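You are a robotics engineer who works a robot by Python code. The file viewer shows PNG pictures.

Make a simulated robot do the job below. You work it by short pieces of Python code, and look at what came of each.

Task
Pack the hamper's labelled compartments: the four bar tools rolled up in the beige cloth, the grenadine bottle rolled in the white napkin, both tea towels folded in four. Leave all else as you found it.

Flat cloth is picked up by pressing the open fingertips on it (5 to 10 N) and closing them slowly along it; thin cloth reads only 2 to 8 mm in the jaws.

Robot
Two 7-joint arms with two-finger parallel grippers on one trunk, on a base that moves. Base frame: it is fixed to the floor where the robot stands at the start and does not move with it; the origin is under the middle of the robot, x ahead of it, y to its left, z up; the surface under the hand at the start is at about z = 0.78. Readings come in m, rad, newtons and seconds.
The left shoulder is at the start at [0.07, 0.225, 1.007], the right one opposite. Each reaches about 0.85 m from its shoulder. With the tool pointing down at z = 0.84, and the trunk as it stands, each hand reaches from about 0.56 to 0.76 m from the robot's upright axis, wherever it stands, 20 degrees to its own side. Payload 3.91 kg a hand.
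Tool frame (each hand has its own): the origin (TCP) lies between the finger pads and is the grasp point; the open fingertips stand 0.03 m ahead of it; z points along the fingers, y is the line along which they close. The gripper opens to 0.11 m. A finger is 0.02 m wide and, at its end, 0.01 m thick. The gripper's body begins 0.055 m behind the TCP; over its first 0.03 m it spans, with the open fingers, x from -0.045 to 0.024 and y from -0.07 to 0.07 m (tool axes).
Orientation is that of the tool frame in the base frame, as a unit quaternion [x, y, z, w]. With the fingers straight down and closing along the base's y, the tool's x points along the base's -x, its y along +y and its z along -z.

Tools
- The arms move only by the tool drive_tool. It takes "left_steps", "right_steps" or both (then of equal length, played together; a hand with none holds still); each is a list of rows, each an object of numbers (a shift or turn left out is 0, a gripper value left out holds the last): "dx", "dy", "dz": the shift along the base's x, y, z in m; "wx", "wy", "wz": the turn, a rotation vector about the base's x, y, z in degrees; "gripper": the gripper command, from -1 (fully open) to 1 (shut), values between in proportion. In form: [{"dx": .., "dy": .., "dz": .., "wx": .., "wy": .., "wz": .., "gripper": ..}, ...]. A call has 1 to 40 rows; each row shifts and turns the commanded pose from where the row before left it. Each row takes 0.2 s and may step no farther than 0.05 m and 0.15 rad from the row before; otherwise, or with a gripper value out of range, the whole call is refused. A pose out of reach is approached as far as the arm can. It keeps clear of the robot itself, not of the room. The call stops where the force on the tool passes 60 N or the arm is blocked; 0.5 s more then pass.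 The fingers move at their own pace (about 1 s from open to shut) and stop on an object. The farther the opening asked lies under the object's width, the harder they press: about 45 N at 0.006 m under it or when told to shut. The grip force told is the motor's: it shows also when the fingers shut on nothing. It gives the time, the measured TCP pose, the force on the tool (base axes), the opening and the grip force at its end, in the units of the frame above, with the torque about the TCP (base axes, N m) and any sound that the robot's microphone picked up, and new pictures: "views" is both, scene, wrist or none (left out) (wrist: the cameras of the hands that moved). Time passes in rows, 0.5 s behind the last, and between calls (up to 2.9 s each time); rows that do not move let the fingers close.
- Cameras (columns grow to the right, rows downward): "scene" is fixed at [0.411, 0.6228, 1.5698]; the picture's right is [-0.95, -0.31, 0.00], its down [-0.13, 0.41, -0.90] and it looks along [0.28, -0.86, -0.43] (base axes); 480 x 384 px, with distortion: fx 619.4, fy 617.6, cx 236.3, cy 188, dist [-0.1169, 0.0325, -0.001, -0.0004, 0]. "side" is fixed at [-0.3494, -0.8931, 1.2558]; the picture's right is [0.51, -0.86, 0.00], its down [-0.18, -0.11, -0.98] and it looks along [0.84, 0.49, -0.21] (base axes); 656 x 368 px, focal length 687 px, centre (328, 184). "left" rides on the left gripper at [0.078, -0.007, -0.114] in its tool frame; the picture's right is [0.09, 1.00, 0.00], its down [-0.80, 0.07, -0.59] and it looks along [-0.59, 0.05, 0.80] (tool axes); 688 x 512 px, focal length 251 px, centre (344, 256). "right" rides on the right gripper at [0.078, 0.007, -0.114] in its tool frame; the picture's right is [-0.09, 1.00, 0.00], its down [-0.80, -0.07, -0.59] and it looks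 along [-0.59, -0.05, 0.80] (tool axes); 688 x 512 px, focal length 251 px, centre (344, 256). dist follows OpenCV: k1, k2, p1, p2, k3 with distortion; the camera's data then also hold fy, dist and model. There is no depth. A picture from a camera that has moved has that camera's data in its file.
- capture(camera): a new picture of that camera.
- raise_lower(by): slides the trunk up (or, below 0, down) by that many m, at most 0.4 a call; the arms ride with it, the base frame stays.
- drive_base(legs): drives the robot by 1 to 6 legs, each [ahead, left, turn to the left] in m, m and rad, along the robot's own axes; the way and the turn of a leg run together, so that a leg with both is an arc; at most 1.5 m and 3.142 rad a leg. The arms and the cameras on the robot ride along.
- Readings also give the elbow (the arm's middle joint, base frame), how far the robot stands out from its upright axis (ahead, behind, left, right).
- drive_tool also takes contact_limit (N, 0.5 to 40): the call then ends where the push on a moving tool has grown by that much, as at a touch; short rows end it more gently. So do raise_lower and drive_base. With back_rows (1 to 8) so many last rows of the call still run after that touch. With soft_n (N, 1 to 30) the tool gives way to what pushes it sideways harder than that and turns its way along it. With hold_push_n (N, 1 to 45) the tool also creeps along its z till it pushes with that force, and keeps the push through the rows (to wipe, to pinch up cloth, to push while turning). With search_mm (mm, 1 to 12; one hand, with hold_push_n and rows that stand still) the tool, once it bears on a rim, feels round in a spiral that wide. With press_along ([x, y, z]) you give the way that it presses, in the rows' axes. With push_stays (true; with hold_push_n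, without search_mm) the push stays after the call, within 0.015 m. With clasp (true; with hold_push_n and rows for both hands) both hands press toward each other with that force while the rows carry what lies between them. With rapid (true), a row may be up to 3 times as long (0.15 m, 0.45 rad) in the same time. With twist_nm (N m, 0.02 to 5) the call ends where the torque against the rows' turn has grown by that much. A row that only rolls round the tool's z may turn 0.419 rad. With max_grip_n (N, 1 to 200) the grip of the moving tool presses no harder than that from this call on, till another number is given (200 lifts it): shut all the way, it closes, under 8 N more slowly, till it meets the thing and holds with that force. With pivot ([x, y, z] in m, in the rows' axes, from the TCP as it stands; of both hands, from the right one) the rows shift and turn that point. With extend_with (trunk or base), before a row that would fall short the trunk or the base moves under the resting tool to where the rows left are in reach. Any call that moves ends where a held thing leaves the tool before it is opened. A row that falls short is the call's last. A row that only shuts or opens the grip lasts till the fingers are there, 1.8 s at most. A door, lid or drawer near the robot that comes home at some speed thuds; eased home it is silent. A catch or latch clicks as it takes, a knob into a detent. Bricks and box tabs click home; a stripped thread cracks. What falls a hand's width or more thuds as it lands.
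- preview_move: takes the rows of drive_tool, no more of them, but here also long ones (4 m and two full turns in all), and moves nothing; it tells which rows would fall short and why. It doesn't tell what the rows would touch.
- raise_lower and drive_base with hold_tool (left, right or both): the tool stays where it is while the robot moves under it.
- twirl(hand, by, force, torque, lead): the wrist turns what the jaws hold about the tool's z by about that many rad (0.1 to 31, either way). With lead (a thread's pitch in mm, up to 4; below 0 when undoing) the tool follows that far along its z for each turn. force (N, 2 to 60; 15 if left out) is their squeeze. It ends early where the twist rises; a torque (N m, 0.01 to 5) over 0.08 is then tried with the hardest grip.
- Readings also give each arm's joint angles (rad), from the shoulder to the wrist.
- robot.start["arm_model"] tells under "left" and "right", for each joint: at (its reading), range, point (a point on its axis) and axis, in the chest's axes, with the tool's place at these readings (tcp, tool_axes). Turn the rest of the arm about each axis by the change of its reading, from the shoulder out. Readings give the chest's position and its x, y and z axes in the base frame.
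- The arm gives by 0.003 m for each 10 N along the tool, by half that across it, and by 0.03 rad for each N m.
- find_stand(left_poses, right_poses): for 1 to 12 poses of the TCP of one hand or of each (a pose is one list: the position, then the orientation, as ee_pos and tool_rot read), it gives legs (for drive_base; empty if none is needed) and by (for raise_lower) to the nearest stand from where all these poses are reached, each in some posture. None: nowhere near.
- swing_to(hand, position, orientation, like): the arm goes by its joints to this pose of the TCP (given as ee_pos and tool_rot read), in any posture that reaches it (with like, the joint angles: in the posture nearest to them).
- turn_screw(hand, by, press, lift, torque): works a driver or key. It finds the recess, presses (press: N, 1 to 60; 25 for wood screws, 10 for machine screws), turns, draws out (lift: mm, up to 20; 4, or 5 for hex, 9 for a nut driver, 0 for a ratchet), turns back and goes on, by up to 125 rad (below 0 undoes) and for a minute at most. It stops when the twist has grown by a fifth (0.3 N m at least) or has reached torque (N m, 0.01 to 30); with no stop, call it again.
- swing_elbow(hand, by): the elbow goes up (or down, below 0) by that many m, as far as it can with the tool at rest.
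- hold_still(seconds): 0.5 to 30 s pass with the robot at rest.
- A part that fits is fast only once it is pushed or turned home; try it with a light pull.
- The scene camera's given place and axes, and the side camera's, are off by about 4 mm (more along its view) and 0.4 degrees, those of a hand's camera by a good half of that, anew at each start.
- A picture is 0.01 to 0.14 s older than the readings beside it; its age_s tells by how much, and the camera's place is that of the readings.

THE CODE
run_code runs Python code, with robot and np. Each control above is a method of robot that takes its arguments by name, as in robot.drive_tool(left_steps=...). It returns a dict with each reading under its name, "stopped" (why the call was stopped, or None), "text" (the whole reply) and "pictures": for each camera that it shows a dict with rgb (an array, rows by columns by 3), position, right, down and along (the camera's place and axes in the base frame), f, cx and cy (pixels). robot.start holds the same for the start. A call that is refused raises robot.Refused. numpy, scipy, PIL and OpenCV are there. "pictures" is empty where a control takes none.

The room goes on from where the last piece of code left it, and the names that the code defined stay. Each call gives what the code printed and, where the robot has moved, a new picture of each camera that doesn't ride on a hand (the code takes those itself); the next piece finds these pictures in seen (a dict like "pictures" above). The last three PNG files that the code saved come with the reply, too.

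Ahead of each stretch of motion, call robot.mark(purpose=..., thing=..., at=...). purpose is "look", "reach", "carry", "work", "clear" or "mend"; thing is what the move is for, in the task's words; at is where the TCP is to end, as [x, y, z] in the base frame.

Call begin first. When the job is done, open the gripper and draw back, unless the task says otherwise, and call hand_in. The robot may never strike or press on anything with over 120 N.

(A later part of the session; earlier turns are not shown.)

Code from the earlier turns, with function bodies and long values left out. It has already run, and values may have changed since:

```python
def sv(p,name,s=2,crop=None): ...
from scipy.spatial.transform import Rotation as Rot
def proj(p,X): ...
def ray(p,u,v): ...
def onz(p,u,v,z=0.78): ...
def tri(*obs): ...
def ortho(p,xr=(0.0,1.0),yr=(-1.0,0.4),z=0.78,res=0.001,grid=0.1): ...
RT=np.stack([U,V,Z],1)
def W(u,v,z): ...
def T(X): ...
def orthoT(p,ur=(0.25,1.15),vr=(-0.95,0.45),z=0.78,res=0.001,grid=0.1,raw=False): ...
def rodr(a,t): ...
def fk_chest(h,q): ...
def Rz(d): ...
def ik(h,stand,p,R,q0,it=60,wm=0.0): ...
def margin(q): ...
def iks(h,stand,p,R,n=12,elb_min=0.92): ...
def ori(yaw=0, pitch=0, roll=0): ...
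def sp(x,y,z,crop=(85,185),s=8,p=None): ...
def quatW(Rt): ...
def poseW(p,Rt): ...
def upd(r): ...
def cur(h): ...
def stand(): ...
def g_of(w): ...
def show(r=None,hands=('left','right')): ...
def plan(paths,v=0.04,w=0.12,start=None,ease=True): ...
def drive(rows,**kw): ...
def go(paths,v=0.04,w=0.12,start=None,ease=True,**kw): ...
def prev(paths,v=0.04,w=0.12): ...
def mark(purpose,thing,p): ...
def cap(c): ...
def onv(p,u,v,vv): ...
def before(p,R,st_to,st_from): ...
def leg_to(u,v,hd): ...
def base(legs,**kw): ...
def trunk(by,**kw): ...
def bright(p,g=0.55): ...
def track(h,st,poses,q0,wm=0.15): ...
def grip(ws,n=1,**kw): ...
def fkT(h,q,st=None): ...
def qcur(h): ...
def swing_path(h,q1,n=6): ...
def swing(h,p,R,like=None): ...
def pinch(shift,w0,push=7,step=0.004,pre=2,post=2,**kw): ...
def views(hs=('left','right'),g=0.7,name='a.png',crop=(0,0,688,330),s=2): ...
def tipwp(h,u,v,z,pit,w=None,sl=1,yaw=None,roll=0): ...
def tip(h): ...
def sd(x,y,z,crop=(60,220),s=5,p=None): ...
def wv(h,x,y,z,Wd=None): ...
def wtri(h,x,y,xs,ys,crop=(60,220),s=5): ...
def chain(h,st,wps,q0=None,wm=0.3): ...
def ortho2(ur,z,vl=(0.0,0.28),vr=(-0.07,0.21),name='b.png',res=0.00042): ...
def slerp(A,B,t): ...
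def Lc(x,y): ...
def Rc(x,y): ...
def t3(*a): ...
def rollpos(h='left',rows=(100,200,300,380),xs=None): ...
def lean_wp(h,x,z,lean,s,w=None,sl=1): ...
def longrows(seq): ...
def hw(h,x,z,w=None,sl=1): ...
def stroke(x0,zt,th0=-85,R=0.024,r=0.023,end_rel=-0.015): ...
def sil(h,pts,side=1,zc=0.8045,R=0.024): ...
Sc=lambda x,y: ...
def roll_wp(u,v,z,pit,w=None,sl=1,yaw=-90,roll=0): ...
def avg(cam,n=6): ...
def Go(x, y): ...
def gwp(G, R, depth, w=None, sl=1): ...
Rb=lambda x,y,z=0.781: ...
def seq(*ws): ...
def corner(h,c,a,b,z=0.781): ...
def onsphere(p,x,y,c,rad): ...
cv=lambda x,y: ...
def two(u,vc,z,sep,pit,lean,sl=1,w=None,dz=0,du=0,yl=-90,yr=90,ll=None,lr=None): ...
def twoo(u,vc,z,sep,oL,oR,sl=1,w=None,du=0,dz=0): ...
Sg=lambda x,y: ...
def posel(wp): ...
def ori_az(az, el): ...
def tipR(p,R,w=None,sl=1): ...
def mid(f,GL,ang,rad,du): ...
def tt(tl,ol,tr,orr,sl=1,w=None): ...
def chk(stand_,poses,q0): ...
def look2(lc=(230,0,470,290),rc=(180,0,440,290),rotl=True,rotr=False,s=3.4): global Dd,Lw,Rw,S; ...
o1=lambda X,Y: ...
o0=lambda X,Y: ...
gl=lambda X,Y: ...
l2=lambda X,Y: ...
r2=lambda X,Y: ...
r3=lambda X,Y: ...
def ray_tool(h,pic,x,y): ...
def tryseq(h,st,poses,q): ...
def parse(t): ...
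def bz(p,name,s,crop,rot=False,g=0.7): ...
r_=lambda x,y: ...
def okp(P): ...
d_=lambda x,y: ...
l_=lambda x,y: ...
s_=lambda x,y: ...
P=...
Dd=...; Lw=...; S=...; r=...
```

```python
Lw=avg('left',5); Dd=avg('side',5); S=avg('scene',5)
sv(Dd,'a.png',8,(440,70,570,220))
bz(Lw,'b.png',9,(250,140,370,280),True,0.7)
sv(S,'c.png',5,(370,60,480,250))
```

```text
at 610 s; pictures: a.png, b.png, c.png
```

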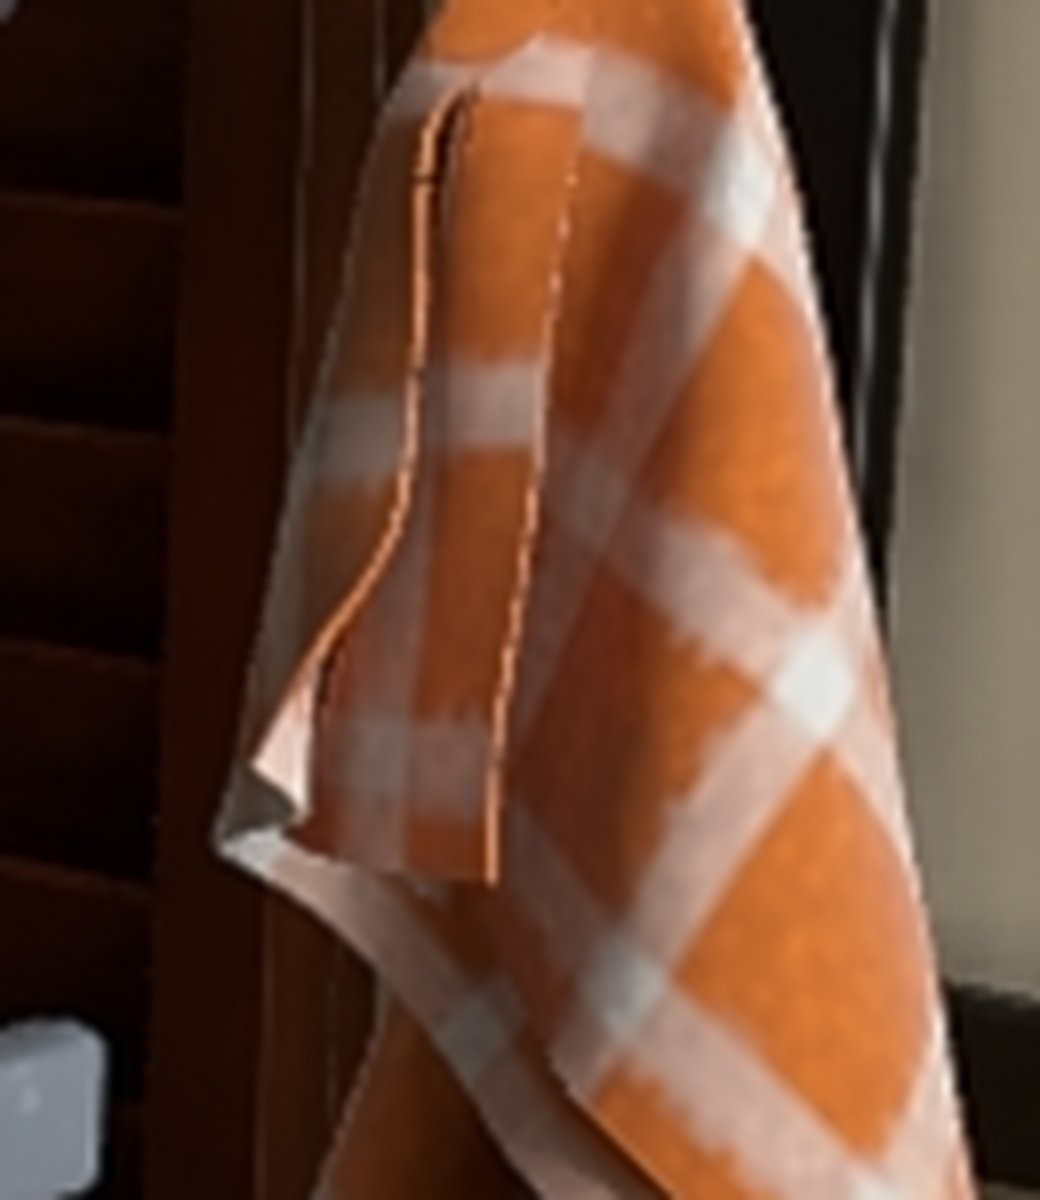

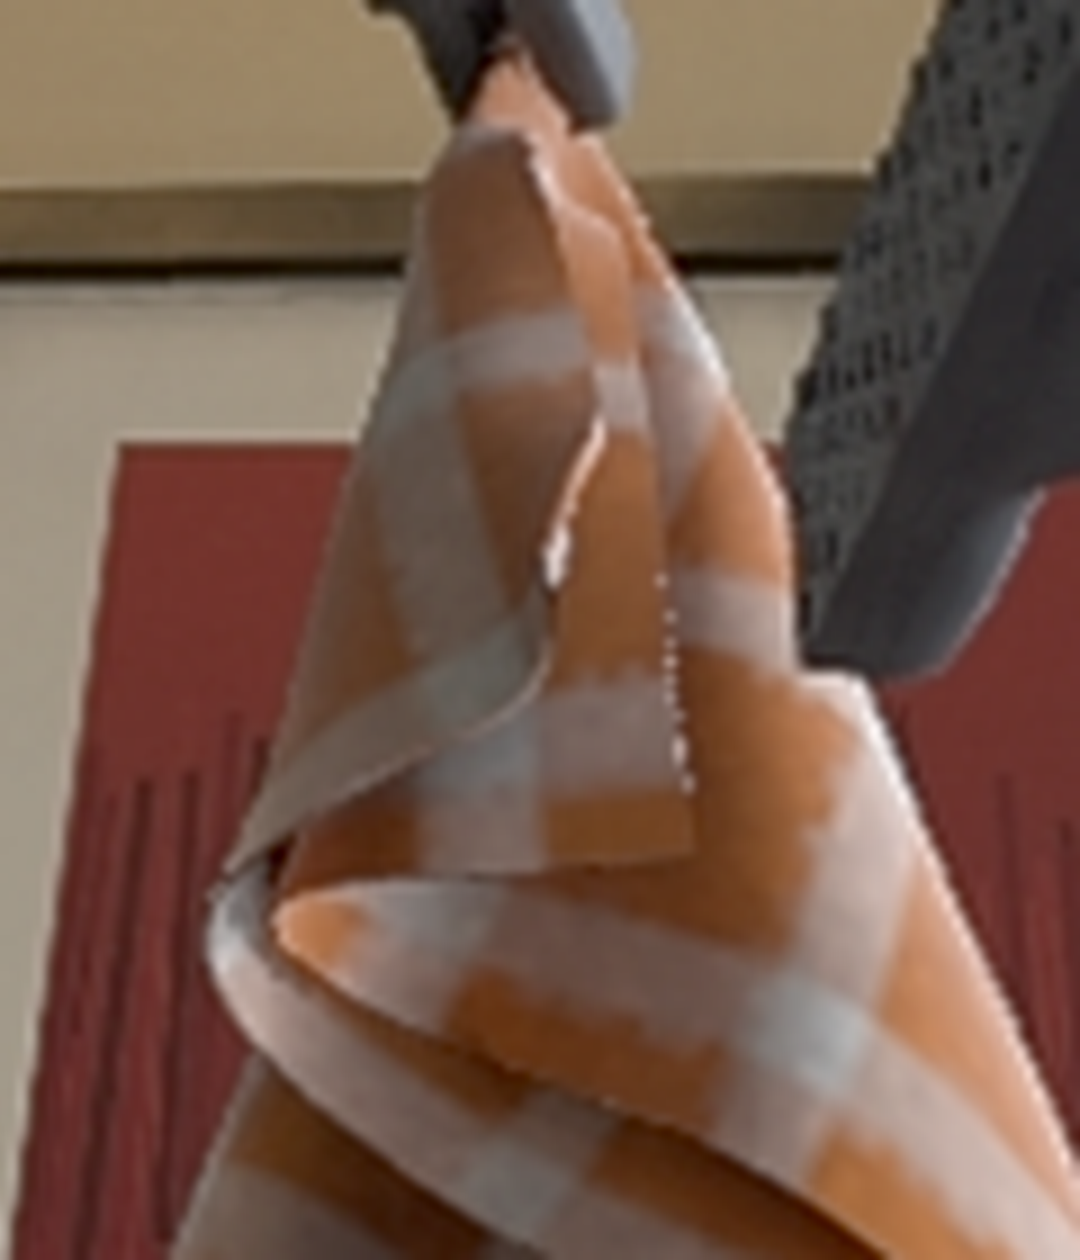

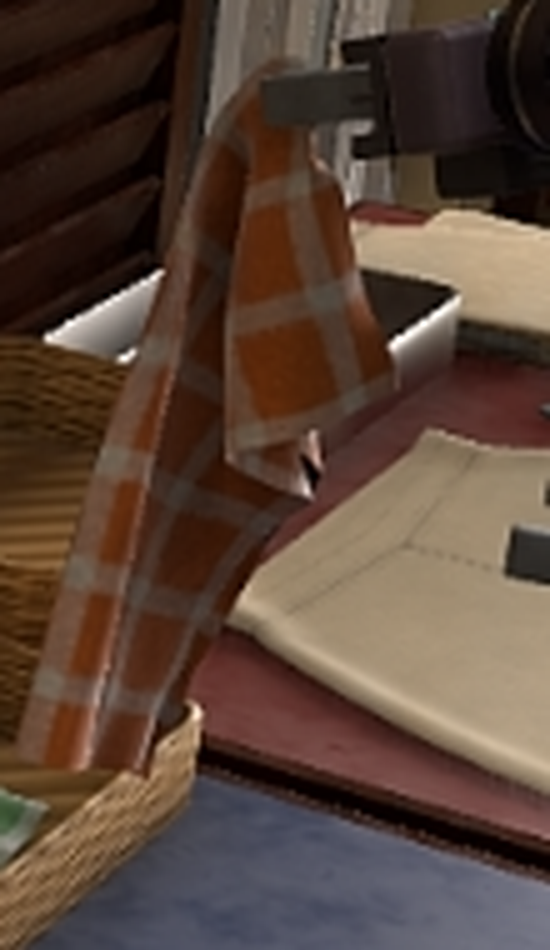

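```python
d_=lambda x,y:(Dd,440+x/8,70+y/8); l_=lambda x,y:(Lw,370-x/9,280-y/9); s_=lambda x,y:(S,370+x/5,60+y/5)
print('B corner',t3(d_(492,885),l_(693,852)))
print('B cross',t3(d_(380,755),l_(478,760)))
print('B edge at stripe2',t3(d_(543,402),l_(642,395)))
print('B apex',t3(d_(285,835),l_(290,890)))
print('A corner',t3(d_(250,768),l_(545,550)))
print('A long edge',t3(d_(302,820),l_(548,650)))
print('A edge bend',t3(d_(398,520),l_(602,420)))
print('A cross',t3(l_(475,680),s_(345,400)))
print('A apex',t3(d_(215,845),l_(212,905)))
print('body cross',t3(d_(625,990),l_(808,1035)))
print('body cross2',t3(d_(595,490),l_(670,610)))
```

```text
B corner (array([ 0.588, -0.516,  1.099]), array([0., 0.]))
B cross (array([ 0.594, -0.492,  1.113]), array([0.001, 0.001]))
B edge at stripe2 (array([ 0.599, -0.512,  1.164]), array([0.001, 0.001]))
B apex (array([ 0.599, -0.472,  1.098]), array([0., 0.]))
A corner (array([ 0.555, -0.501,  1.117]), array([0.001, 0.001]))
A long edge (array([ 0.564, -0.502,  1.11 ]), array([0.001, 0.001]))
A edge bend (array([ 0.578, -0.506,  1.148]), array([0.002, 0.002]))
A cross (array([ 0.587, -0.491,  1.114]), array([0.004, 0.004]))
A apex (array([ 0.595, -0.463,  1.095]), array([0.001, 0.001]))
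body cross (array([ 0.602, -0.528,  1.085]), array([0., 0.]))
body cross2 (array([ 0.617, -0.513,  1.147]), array([0.005, 0.005]))
at 610 s; pictures: none, as the robot has not moved
```

```python
import time
def rowto(h,wp):
    p,R=cur(h); d=RT@(wp[0]-p); rv=np.degrees(RT@Rot.from_matrix(wp[1]@R.T).as_rotvec())
    return dict(zip(('dx','dy','dz','wx','wy','wz'),map(float,np.r_[d,rv])))
def ok1(**wps):
    t=robot.preview_move(**{h+'_steps':[rowto(h,w)] for h,w in wps.items()})['text']; return 'fall short' not in t
t0=time.time()
AL={}
for uu in (0.58,0.66):
  for vv in (-0.40,-0.48,-0.56):
    for zz in (1.22,1.30):
        best=None
        for al in (-20,-30,-40,-50,-60,-70):
            if ok1(right=tipR((uu,vv,zz),Rz(al)@ori(180,55,0))): best=al
            else: break
        AL[(uu,vv,zz)]=best
print(AL,time.time()-t0)
```

```text
{(0.58, -0.4, 1.22): -20, (0.58, -0.4, 1.3): -20, (0.58, -0.48, 1.22): -30, (0.58, -0.48, 1.3): -30, (0.58, -0.56, 1.22): -50, (0.58, -0.56, 1.3): -50, (0.66, -0.4, 1.22): -20, (0.66, -0.4, 1.3): -20, (0.66, -0.48, 1.22): -40, (0.66, -0.48, 1.3): -30, (0.66, -0.56, 1.22): -50, (0.66, -0.56, 1.3): -50} 3.1113014221191406
at 610 s; pictures: scene, side
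```

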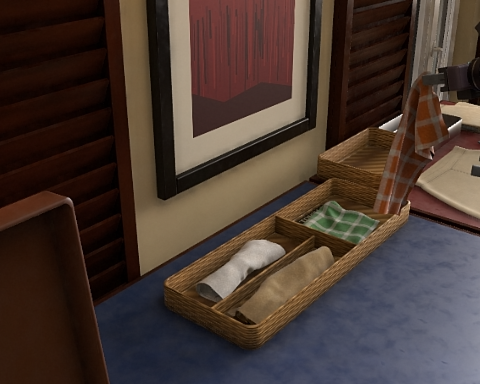

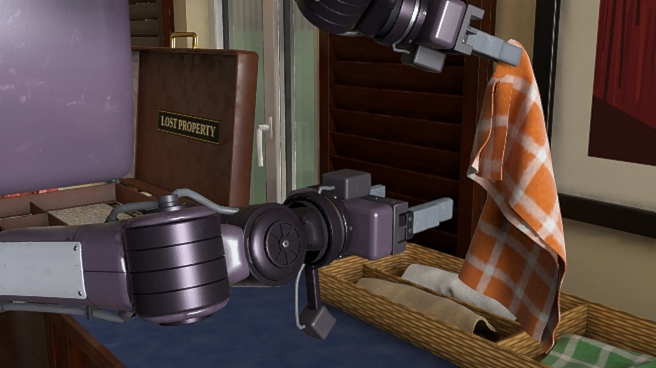

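```python
def lori(be,el,phi):
    d=Rz(be)@np.array([np.cos(np.radians(el)),0,-np.sin(np.radians(el))])
    n=Rz(phi-90)@np.array([1.,0,0])      # flap normal, toward the A side
    y=n-d*(n@d); y/=np.linalg.norm(y); 
    y0=ori_az(be,el)[:,1]; y=y0
    return np.c_[np.cross(y,d),y,d],np.degrees(np.arcsin(abs(n@d)))
t0=time.time()
for key,al in AL.items():
    if al is None: continue
    uu,vv,zz=key; phi=al+280; c=np.array(key)+Rz(al+21)@np.array([-0.045,-0.005,-0.12]); s=''
    for el in (20,0,-20,-40):
        bb=None
        for be in (-20,-10,0,10,20,30,40,50):
            Rl,o=lori(be,el,phi)
            if ok1(left=tipR(c+0.015*Rl[:,2],Rl)): bb=(be,round(o))
            elif bb is not None: break
        s+=' el%d:%s'%(el,bb)
    print(key,al,c.round(2),s)
print(time.time()-t0)
```

```text
(0.58, -0.4, 1.22) -20 [ 0.54 -0.41  1.1 ]  el20:(10, 62) el0:(20, 60) el-20:(20, 54) el-40:(10, 46)
(0.58, -0.4, 1.3) -20 [ 0.54 -0.41  1.18]  el20:None el0:(10, 70) el-20:(20, 54) el-40:(20, 42)
(0.58, -0.48, 1.22) -30 [ 0.53 -0.48  1.1 ]  el20:(-10, 68) el0:(0, 70) el-20:(0, 62) el-40:(0, 46)
(0.58, -0.48, 1.3) -30 [ 0.53 -0.48  1.18]  el20:None el0:(0, 70) el-20:(10, 54) el-40:(0, 46)
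(0.58, -0.56, 1.22) -50 [ 0.54 -0.54  1.1 ]  el20:(-20, 62) el0:(-10, 60) el-20:(-10, 54) el-40:(-20, 46)
(0.58, -0.56, 1.3) -50 [ 0.54 -0.54  1.18]  el20:None el0:(-10, 60) el-20:(-10, 54) el-40:(-10, 42)
(0.66, -0.4, 1.22) -20 [ 0.62 -0.41  1.1 ]  el20:(10, 62) el0:(20, 60) el-20:(10, 62) el-40:(0, 49)
(0.66, -0.4, 1.3) -20 [ 0.62 -0.41  1.18]  el20:(-20, 68) el0:(10, 70) el-20:(20, 54) el-40:(10, 46)
(0.66, -0.48, 1.22) -40 [ 0.62 -0.47  1.1 ]  el20:(0, 54) el0:(0, 60) el-20:(0, 54) el-40:(-10, 46)
(0.66, -0.48, 1.3) -30 [ 0.61 -0.48  1.18]  el20:None el0:(0, 70) el-20:(10, 54) el-40:(0, 46)
(0.66, -0.56, 1.22) -50 [ 0.62 -0.54  1.1 ]  el20:(-10, 54) el0:(-10, 60) el-20:(-10, 54) el-40:None
(0.66, -0.56, 1.3) -50 [ 0.62 -0.54  1.18]  el20:None el0:(-10, 60) el-20:(-10, 54) el-40:(-20, 46)
20.841118812561035
at 610 s; pictures: scene, side
```

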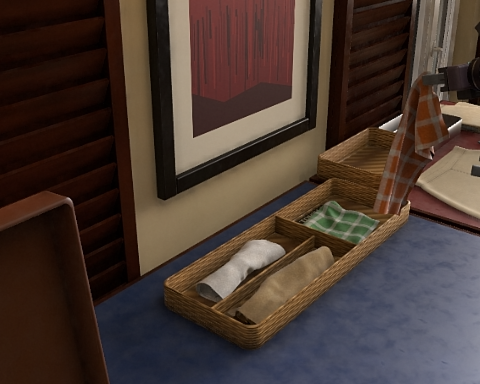

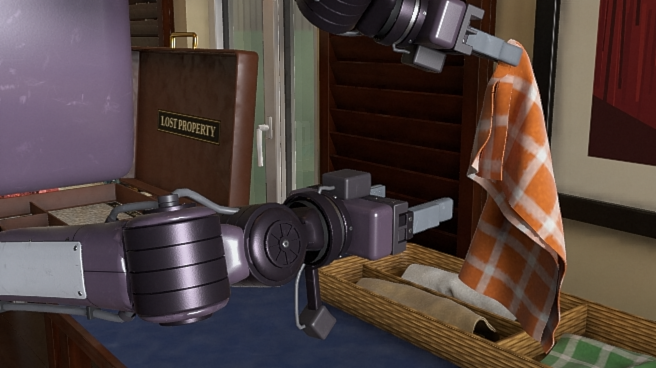

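```python
for tipv,al,pit in [(-0.51,-42,55),(-0.52,-45,55),(-0.53,-48,54),(-0.50,-42,54),(-0.51,-45,54)]:
    wr=tipR((0.645,tipv,1.22),Rz(al)@ori(180,pit,0))
    if not okp({'right':[wr]})[0]: print(tipv,al,'right no'); continue
    c=np.array([0.645,tipv,1.22])+Rz(al+21)@np.array([-0.05,-0.005,-0.118]); bb=[]
    for be in (0,3,6,9,12,15):
        Rl=ori_az(be,-14)
        if okp({'left':[tipR(c-0.06*Rl[:,2],Rl),tipR(c+0.02*Rl[:,2]+np.array([0,0.01,0]),Rl)],'right':[wr,wr]})[0]: bb.append(be)
    print(tipv,al,pit,c.round(3),bb)
```

```text
-0.51 -42 55 [ 0.597 -0.497  1.102] [0, 3]
-0.52 -45 55 [ 0.597 -0.504  1.102] [0, 3]
-0.53 -48 54 [ 0.598 -0.512  1.102] [0]
-0.5 -42 54 [ 0.597 -0.487  1.102] [0, 3, 6]
-0.51 -45 54 [ 0.597 -0.494  1.102] [0, 3]
at 610 s; pictures: scene, side
```

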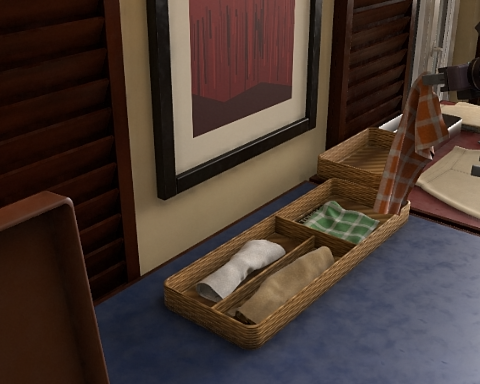

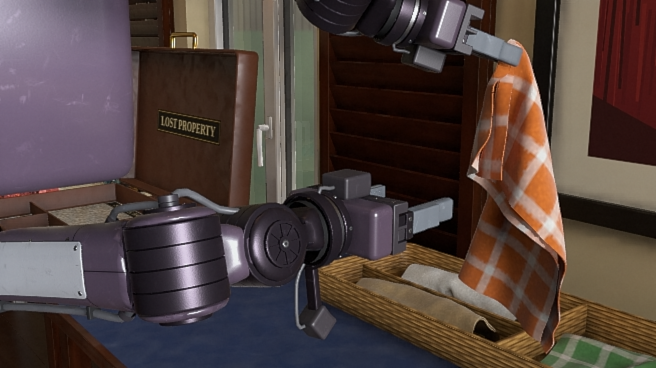

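```python
P={'right':[tipR((0.645,-0.51,1.22),Rz(-45)@ori(180,54,0),None,2.0)],'left':[tipR((0.525,-0.474,1.097),ori_az(7,-8),0.09)]}
r=prev(P)
if 'fall short' not in r['text']:
    mark('reach','orange tea towel: both open corners',(0.495,-0.478,1.093))
    r=go(P)
```

```text
rows 11
every row is in reach
right p [ 0.627 -0.494  1.238] z [ 0.579 -0.573 -0.58 ] y [-0.706 -0.709 -0.005] F [-3.6  2.8 -0.2] w 0.0046 g 44.8 q [ 2.3  -0.27 -2.32  1.4  -1.45  0.13  0.62] elb [ 0.331 -0.558  1.52 ]
left p [ 0.495 -0.478  1.093] z [0.983 0.125 0.136] y [-0.126  0.992 -0.   ] F [-4.  -1.8 -2.2] w 0.0878 g 0.1 q [-0.04 -0.11 -1.12  1.64  1.2   0.17 -0.18] elb [ 0.101 -0.255  1.045]
stand [ 0.041 -0.429  0.577  1.34 ] t 612.2
  >> left joints allow a turn about the tool's z of: [2.793, -0.175] | right joints allow a turn about the tool's z of: [2.269, 0.0]
at 612 s; pictures: scene, side
```

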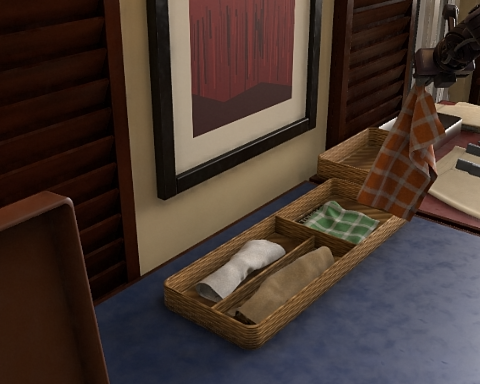

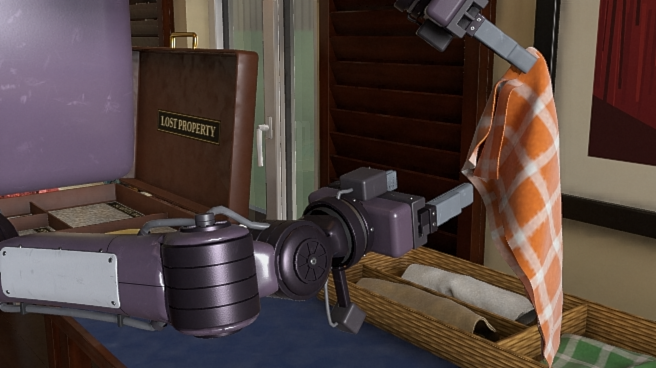

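```python
Lw=avg('left',5); Dd=avg('side',5); S=avg('scene',5)
sv(Dd,'a.png',8,(440,70,570,220))
bz(Lw,'b.png',7,(250,130,410,290),True,0.7)
sv(S,'c.png',5,(370,60,480,250))
```

```text
at 613 s; pictures: a.png, b.png, c.png
```

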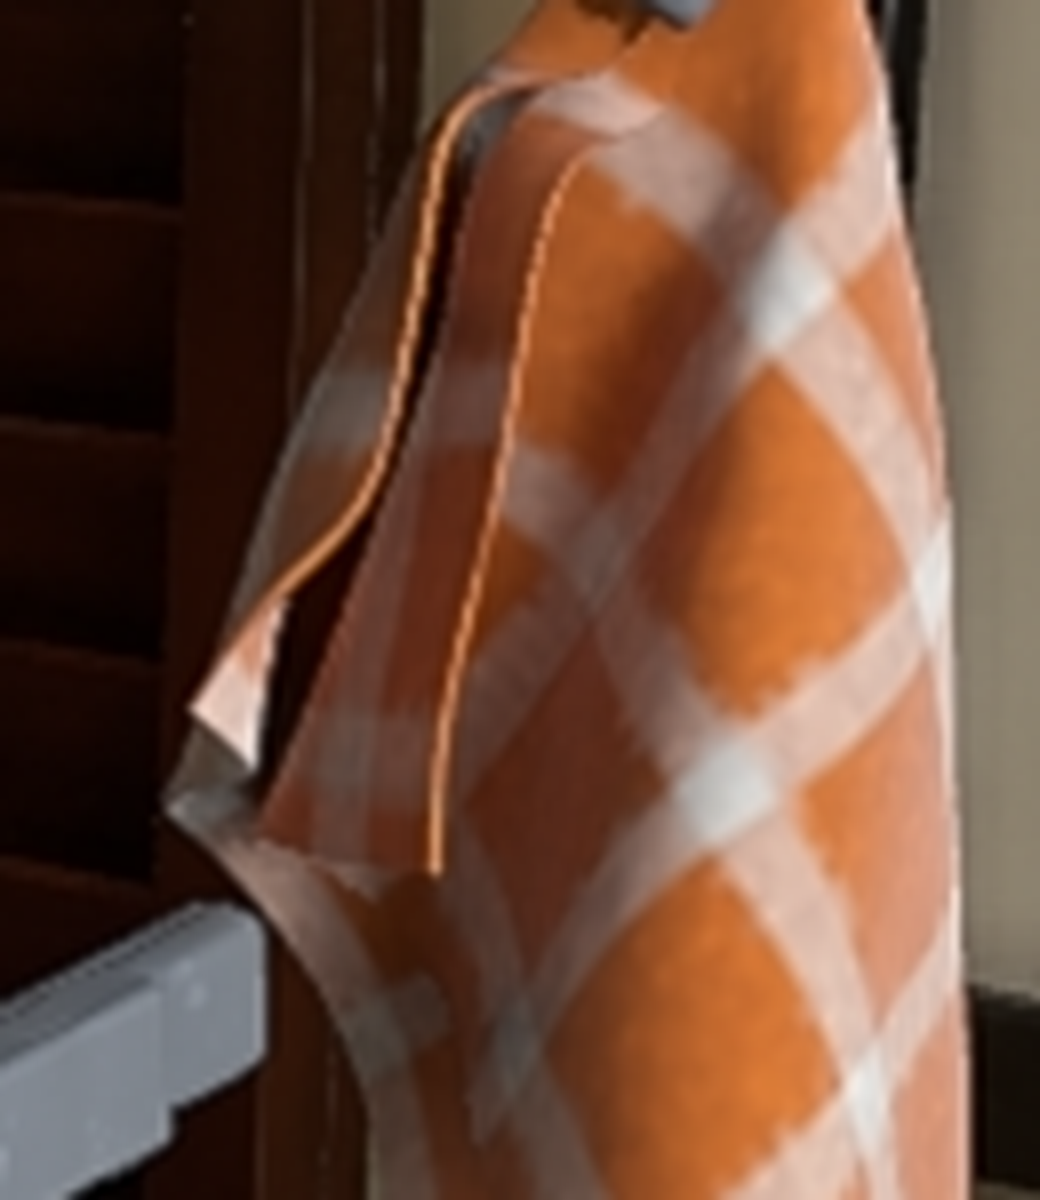

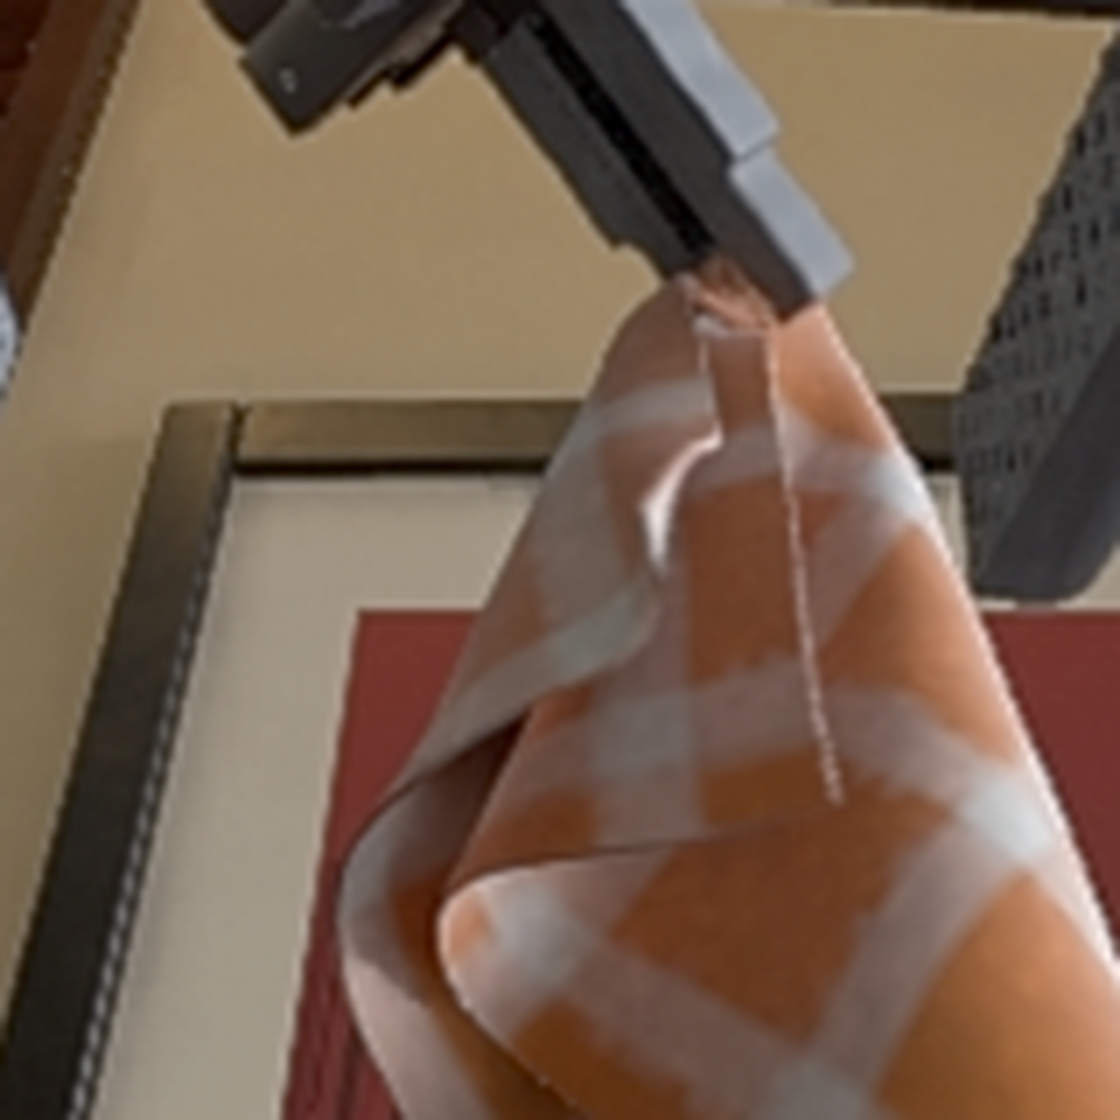

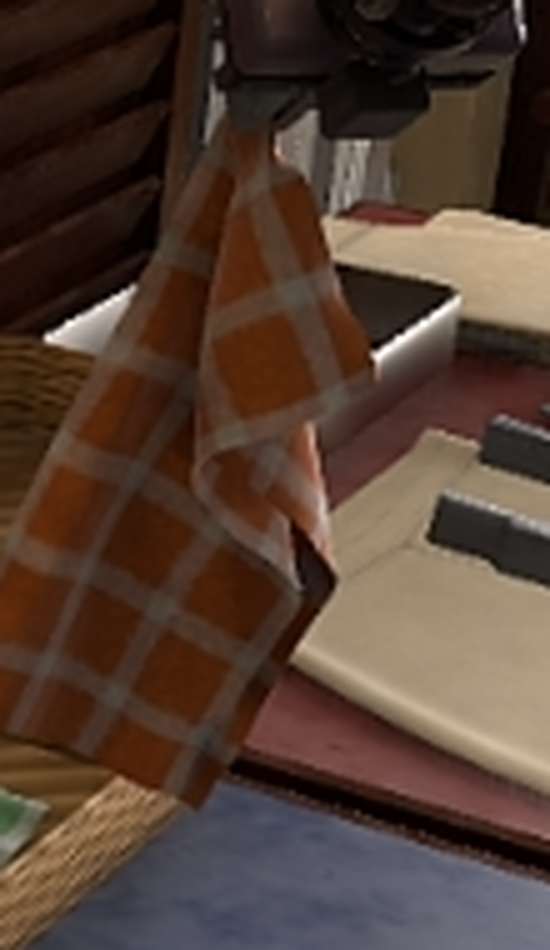

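```python
d_=lambda x,y:(Dd,440+x/8,70+y/8); l_=lambda x,y:(Lw,410-x/7,290-y/7); s_=lambda x,y:(S,370+x/5,60+y/5)
print('B corner',t3(d_(437,875),l_(840,805)))
print('B cross',t3(d_(345,755),l_(645,740)))
print('B edge at stripe2',t3(d_(512,400),l_(785,450)))
print('B apex',t3(d_(258,838),l_(460,885)))
print('A corner',t3(d_(190,708),l_(642,507)))
print('A long edge',t3(d_(255,775),l_(655,610)))
print('A edge bend',t3(d_(365,495),l_(718,440)))
print('A apex',t3(d_(163,803),l_(350,850)))
print('body cross 1',t3(d_(725,795),l_(1005,820)))
print('body cross 2',t3(d_(510,1040),l_(810,1095)))
print('body cross 3',t3(d_(780,290),l_(905,490)))
print('body cross 4',t3(d_(595,560),l_(800,660)))
```

```text
B corner (array([ 0.586, -0.51 ,  1.099]), array([0.002, 0.002]))
B cross (array([ 0.594, -0.487,  1.111]), array([0.002, 0.002]))
B edge at stripe2 (array([ 0.602, -0.506,  1.163]), array([0.002, 0.002]))
B apex (array([ 0.603, -0.465,  1.095]), array([0.001, 0.001]))
A corner (array([ 0.56 , -0.488,  1.122]), array([0.002, 0.002]))
A long edge (array([ 0.569, -0.49 ,  1.113]), array([0.001, 0.001]))
A edge bend (array([ 0.584, -0.497,  1.15 ]), array([0.002, 0.002]))
A apex (array([ 0.6  , -0.45 ,  1.098]), array([0.002, 0.002]))
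body cross 1 (array([ 0.615, -0.534,  1.111]), array([0.001, 0.001]))
body cross 2 (array([ 0.607, -0.507,  1.073]), array([0., 0.]))
body cross 3 (array([ 0.632, -0.527,  1.177]), array([0.002, 0.002]))
body cross 4 (array([ 0.621, -0.508,  1.139]), array([0.002, 0.002]))
at 613 s; pictures: none, as the robot has not moved
```

```python
Rl=ori_az(7,-8); dh=Rz(7)@np.array([1.,0,0]); mh=Rz(7)@np.array([0,1.,0])
def LP(m,d,z=1.116): return d*dh+m*mh+np.array([0,0,z])
B=np.array([0.586,-0.510,0]); mB,dB=B@mh,B@dh; print(mB,dB)
P={'left':[tipR(LP(mB-0.008+0.04,dB-0.012,1.112),Rl,0.08,1.5),tipR(LP(mB-0.008+0.04,dB+0.025),Rl,0.08,3)]}
r=prev(P)
if 'fall short' not in r['text']:
    mark('reach','orange tea towel: both open corners',P['left'][-1][0])
    r=go(P)
    Lw=avg('left',4); Dd=avg('side',4)
    sv(Dd,'a.png',6,(420,70,580,230))
    bz(Lw,'b.png',6,(250,130,430,300),True,0.7)
```

```text
-0.5776139725724907 0.5194786797251895
rows 7
every row is in reach
left p [ 0.579 -0.478  1.111] z [0.982 0.119 0.144] y [-0.12   0.993  0.004] F [-4.5 -1.1 -1.4] w 0.0801 g 0.0 q [ 0.26 -0.11 -1.13  1.47  1.24 -0.07 -0.04] elb [ 0.191 -0.253  1.057]
stand [ 0.042 -0.429  0.577  1.34 ] t 615.1
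  >> left joints allow a turn about the tool's z of: [2.967, 0.0]
at 615 s; pictures: scene, side, a.png, b.png
```

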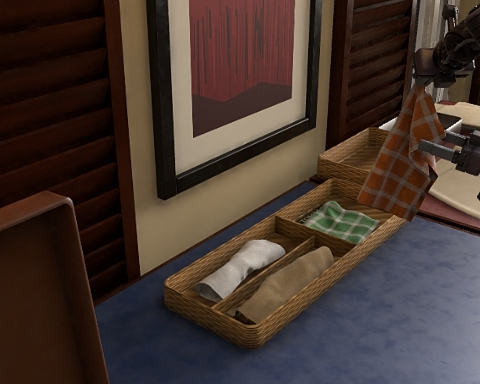

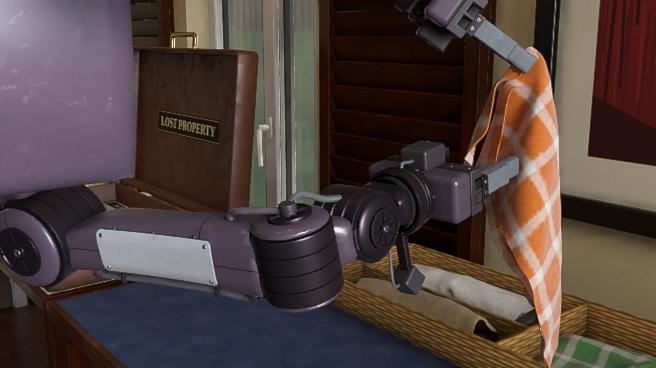

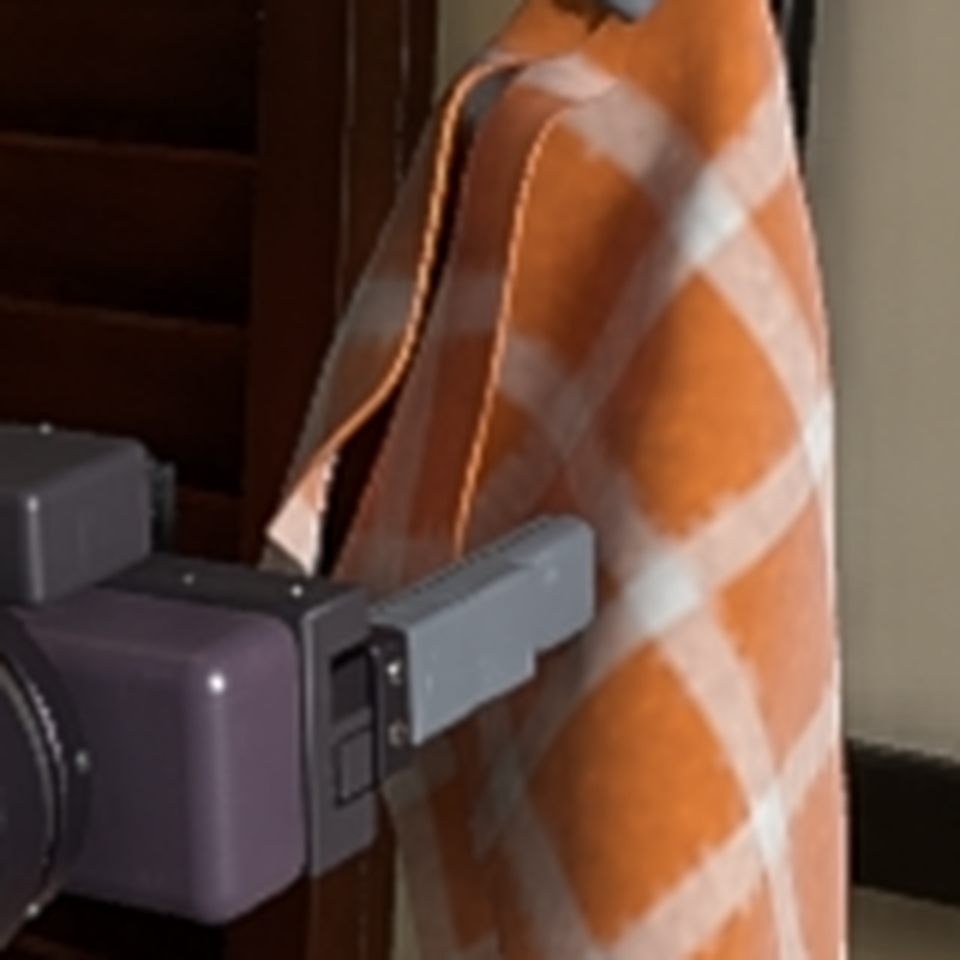

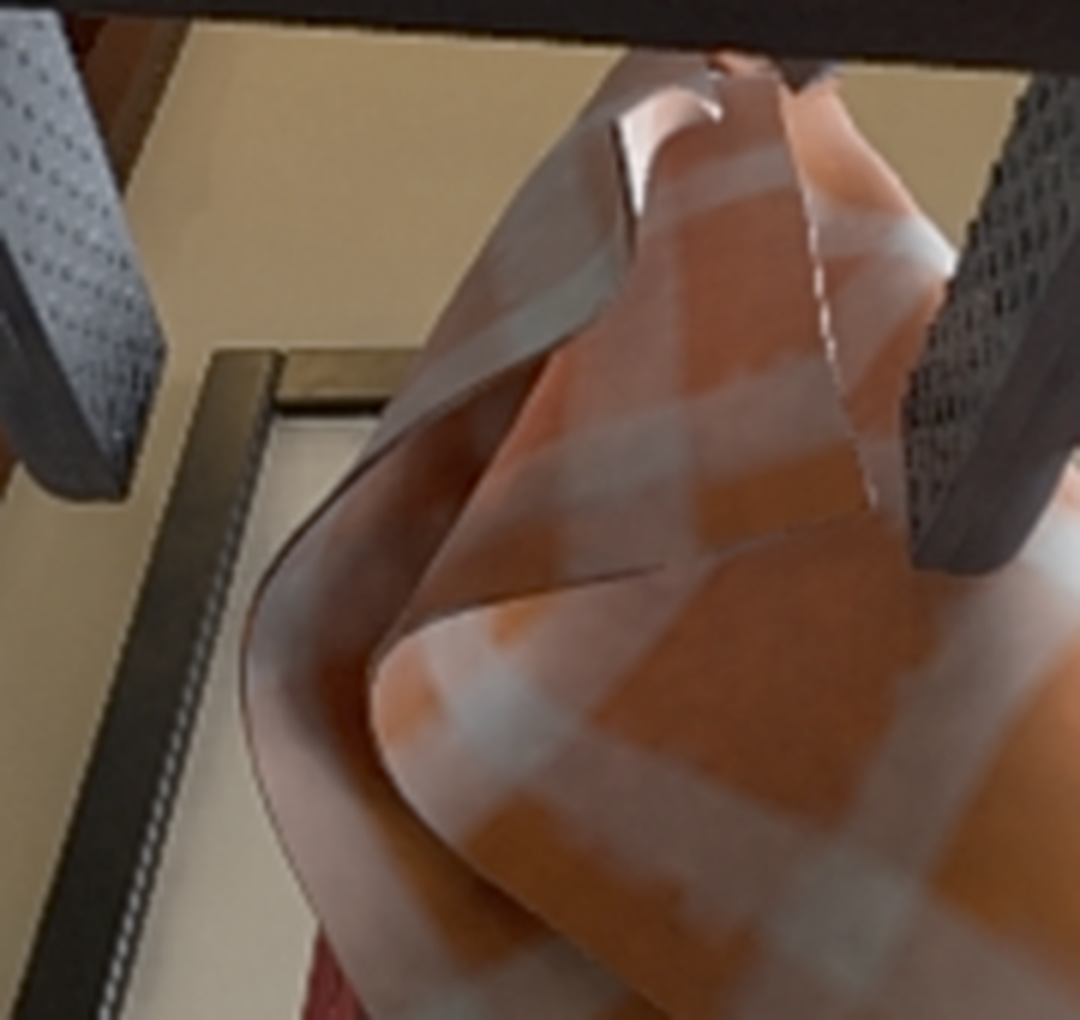

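```python
traj=[(-0.008,0.025,0.080),(-0.001,0.024,0.076),(0.007,0.019,0.070),(0.015,0.012,0.062),(0.023,0.007,0.054),(0.031,0.004,0.044),(0.038,0.003,0.034)]
pts=[LP(mB+a+w/2,dB+b) for a,b,w in traj]; ws=[t[2] for t in traj]
rows=[{'gripper':g_of(ws[1])}]
for i in range(1,len(traj)):
    d=RT@(pts[i]-pts[i-1]); row={'dx':float(d[0]),'dy':float(d[1]),'dz':float(d[2])}
    if i+1<len(traj): row['gripper']=g_of(ws[i+1])
    rows.append(row)
rows[0]['dz']=0.0002
mark('work','orange tea towel: take both open corners',pts[-1]-0.03*Rl[:,2])
r=drive({'left':rows}); show(r,('left',))
Lw=avg('left',4); Dd=avg('side',4)
sv(Dd,'a.png',6,(420,70,580,230))
bz(Lw,'b.png',6,(250,130,430,300),True,0.7)
```

```text
left p [ 0.554 -0.458  1.112] z [0.983 0.117 0.141] y [-0.118  0.993 -0.001] F [-4.6 -3.3  0.2] w 0.0339 g 0.0 q [ 0.19 -0.04 -1.14  1.61  1.25 -0.05 -0.09] elb [ 0.169 -0.231  1.049]
stand [ 0.042 -0.429  0.577  1.341] t 617.1
  >> left joints allow a turn about the tool's z of: [2.967, -1.222]
at 617 s; pictures: scene, side, a.png, b.png
```

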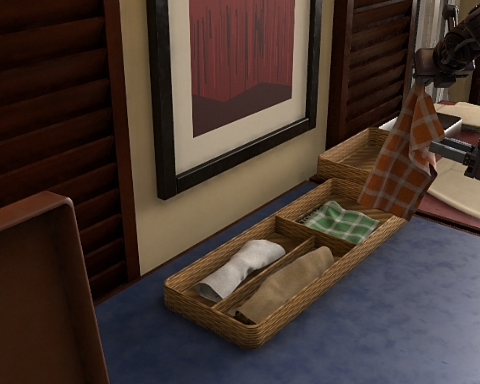

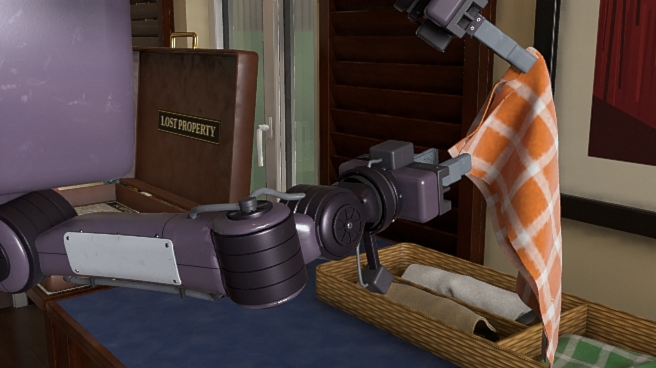

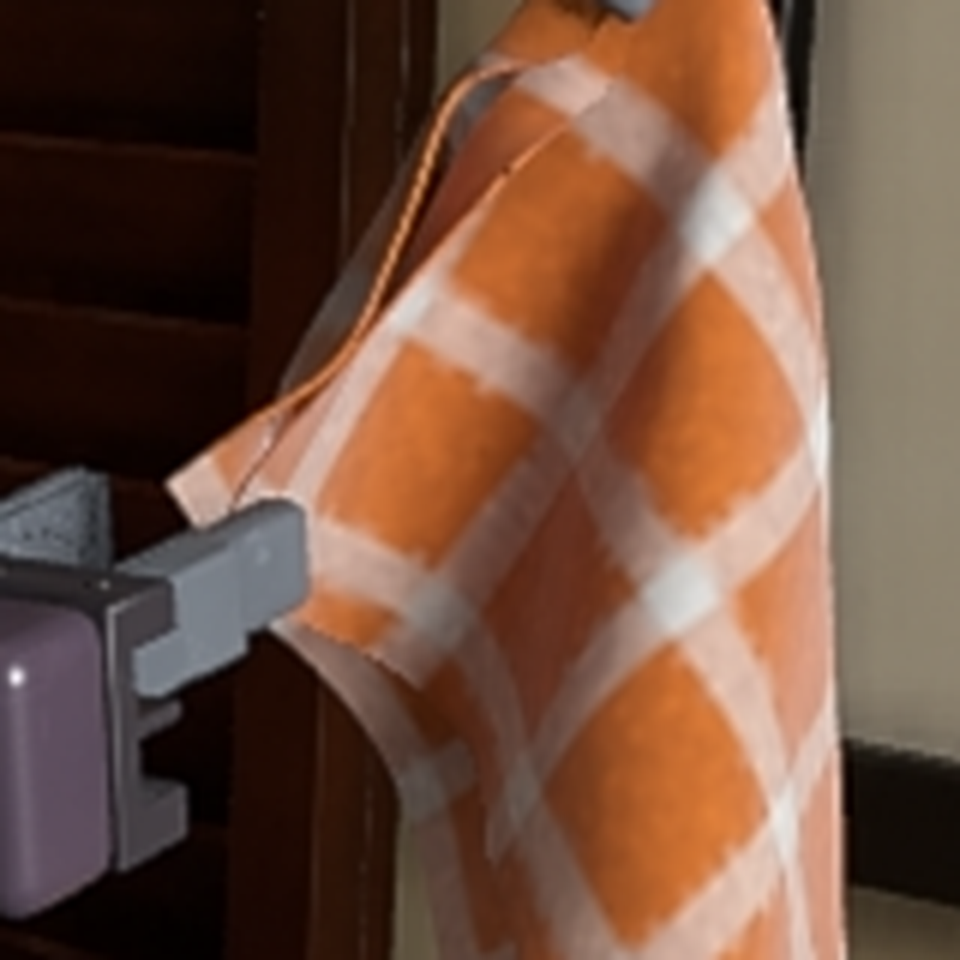

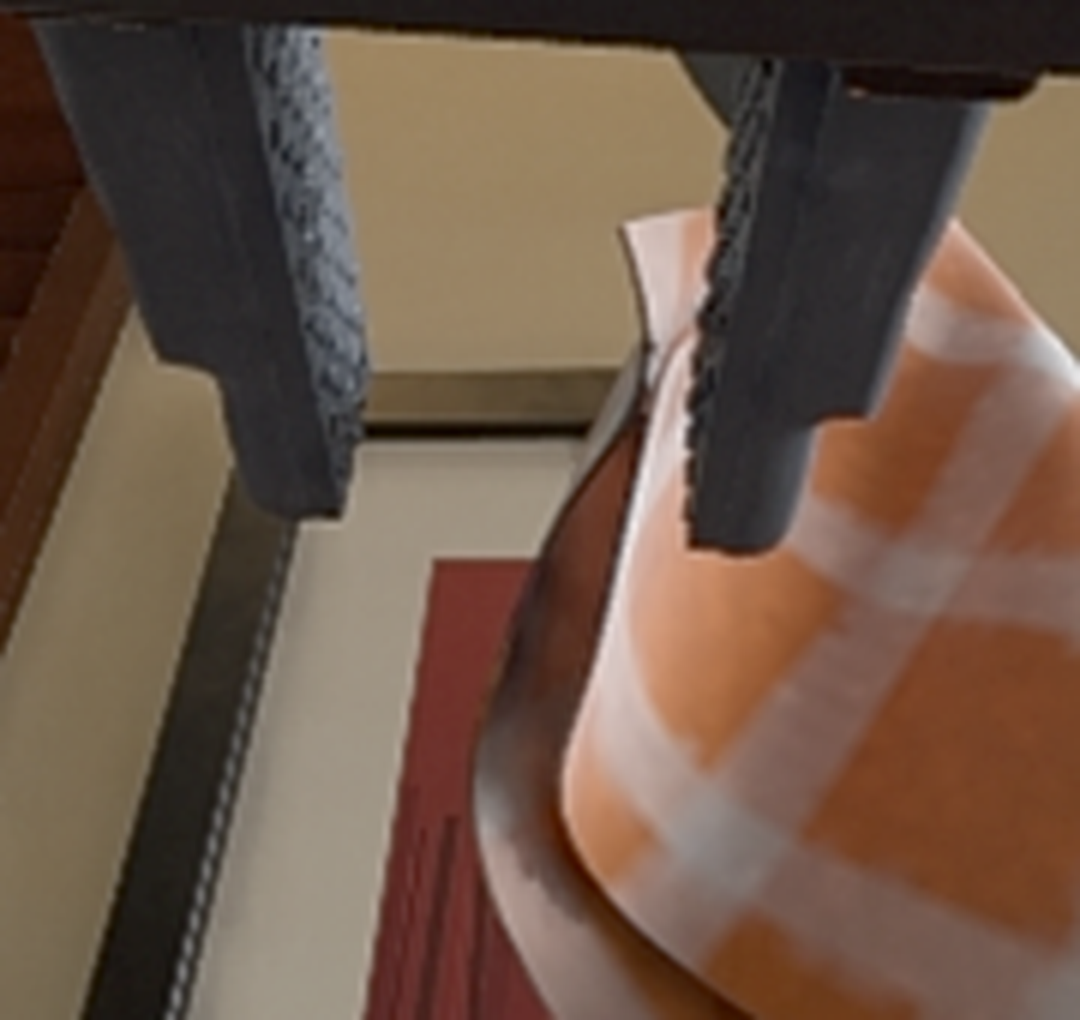

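```python
d_=lambda x,y:(Dd,420+x/6,70+y/6); l_=lambda x,y:(Lw,430-x/6,300-y/6)
print('A corner',t3(d_(167,485),l_(622,222)))
print('B cross2',t3(d_(440,615),l_(735,850)))
print('B cross3',t3(d_(580,420),l_(915,575)))
print('tip',tip('left'))
d=RT@(-0.009*mh+np.array([0,0,0.003]))
rows=[{'gripper':g_of(0.024)},{'gripper':g_of(0.014),'dx':float(d[0]/3),'dy':float(d[1]/3),'dz':float(d[2]/3)},{'gripper':1.0,'dx':float(d[0]/3),'dy':float(d[1]/3),'dz':float(d[2]/3)},{'dx':float(d[0]/3),'dy':float(d[1]/3),'dz':float(d[2]/3)},{'dx':0.0},{'dx':0.0}]
r=drive({'left':rows}); show(r,('left',))
Lw=avg('left',4); Dd=avg('side',4); S=avg('scene',4)
sv(Dd,'a.png',6,(420,70,580,230))
bz(Lw,'b.png',6,(250,130,430,300),True,0.7)
sv(S,'c.png',8,(390,70,480,200))
```

```text
A corner (array([ 0.556, -0.467,  1.129]), array([0.001, 0.001]))
B cross2 (array([ 0.626, -0.477,  1.097]), array([0.001, 0.001]))
B cross3 (array([ 0.632, -0.502,  1.138]), array([0.001, 0.001]))
tip [ 0.583 -0.454  1.116]
left p [ 0.554 -0.467  1.115] z [0.982 0.118 0.146] y [-0.12   0.993  0.004] F [-4.8  0.8 -1.2] w 0.0021 g 44.8 q [ 0.2  -0.06 -1.14  1.58  1.25 -0.04 -0.1 ] elb [ 0.171 -0.24   1.05 ]
stand [ 0.042 -0.429  0.577  1.341] t 619.3
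  >> left joints allow a turn about the tool's z of: [2.967, -0.873]
at 620 s; pictures: scene, side, a.png, b.png, c.png
```

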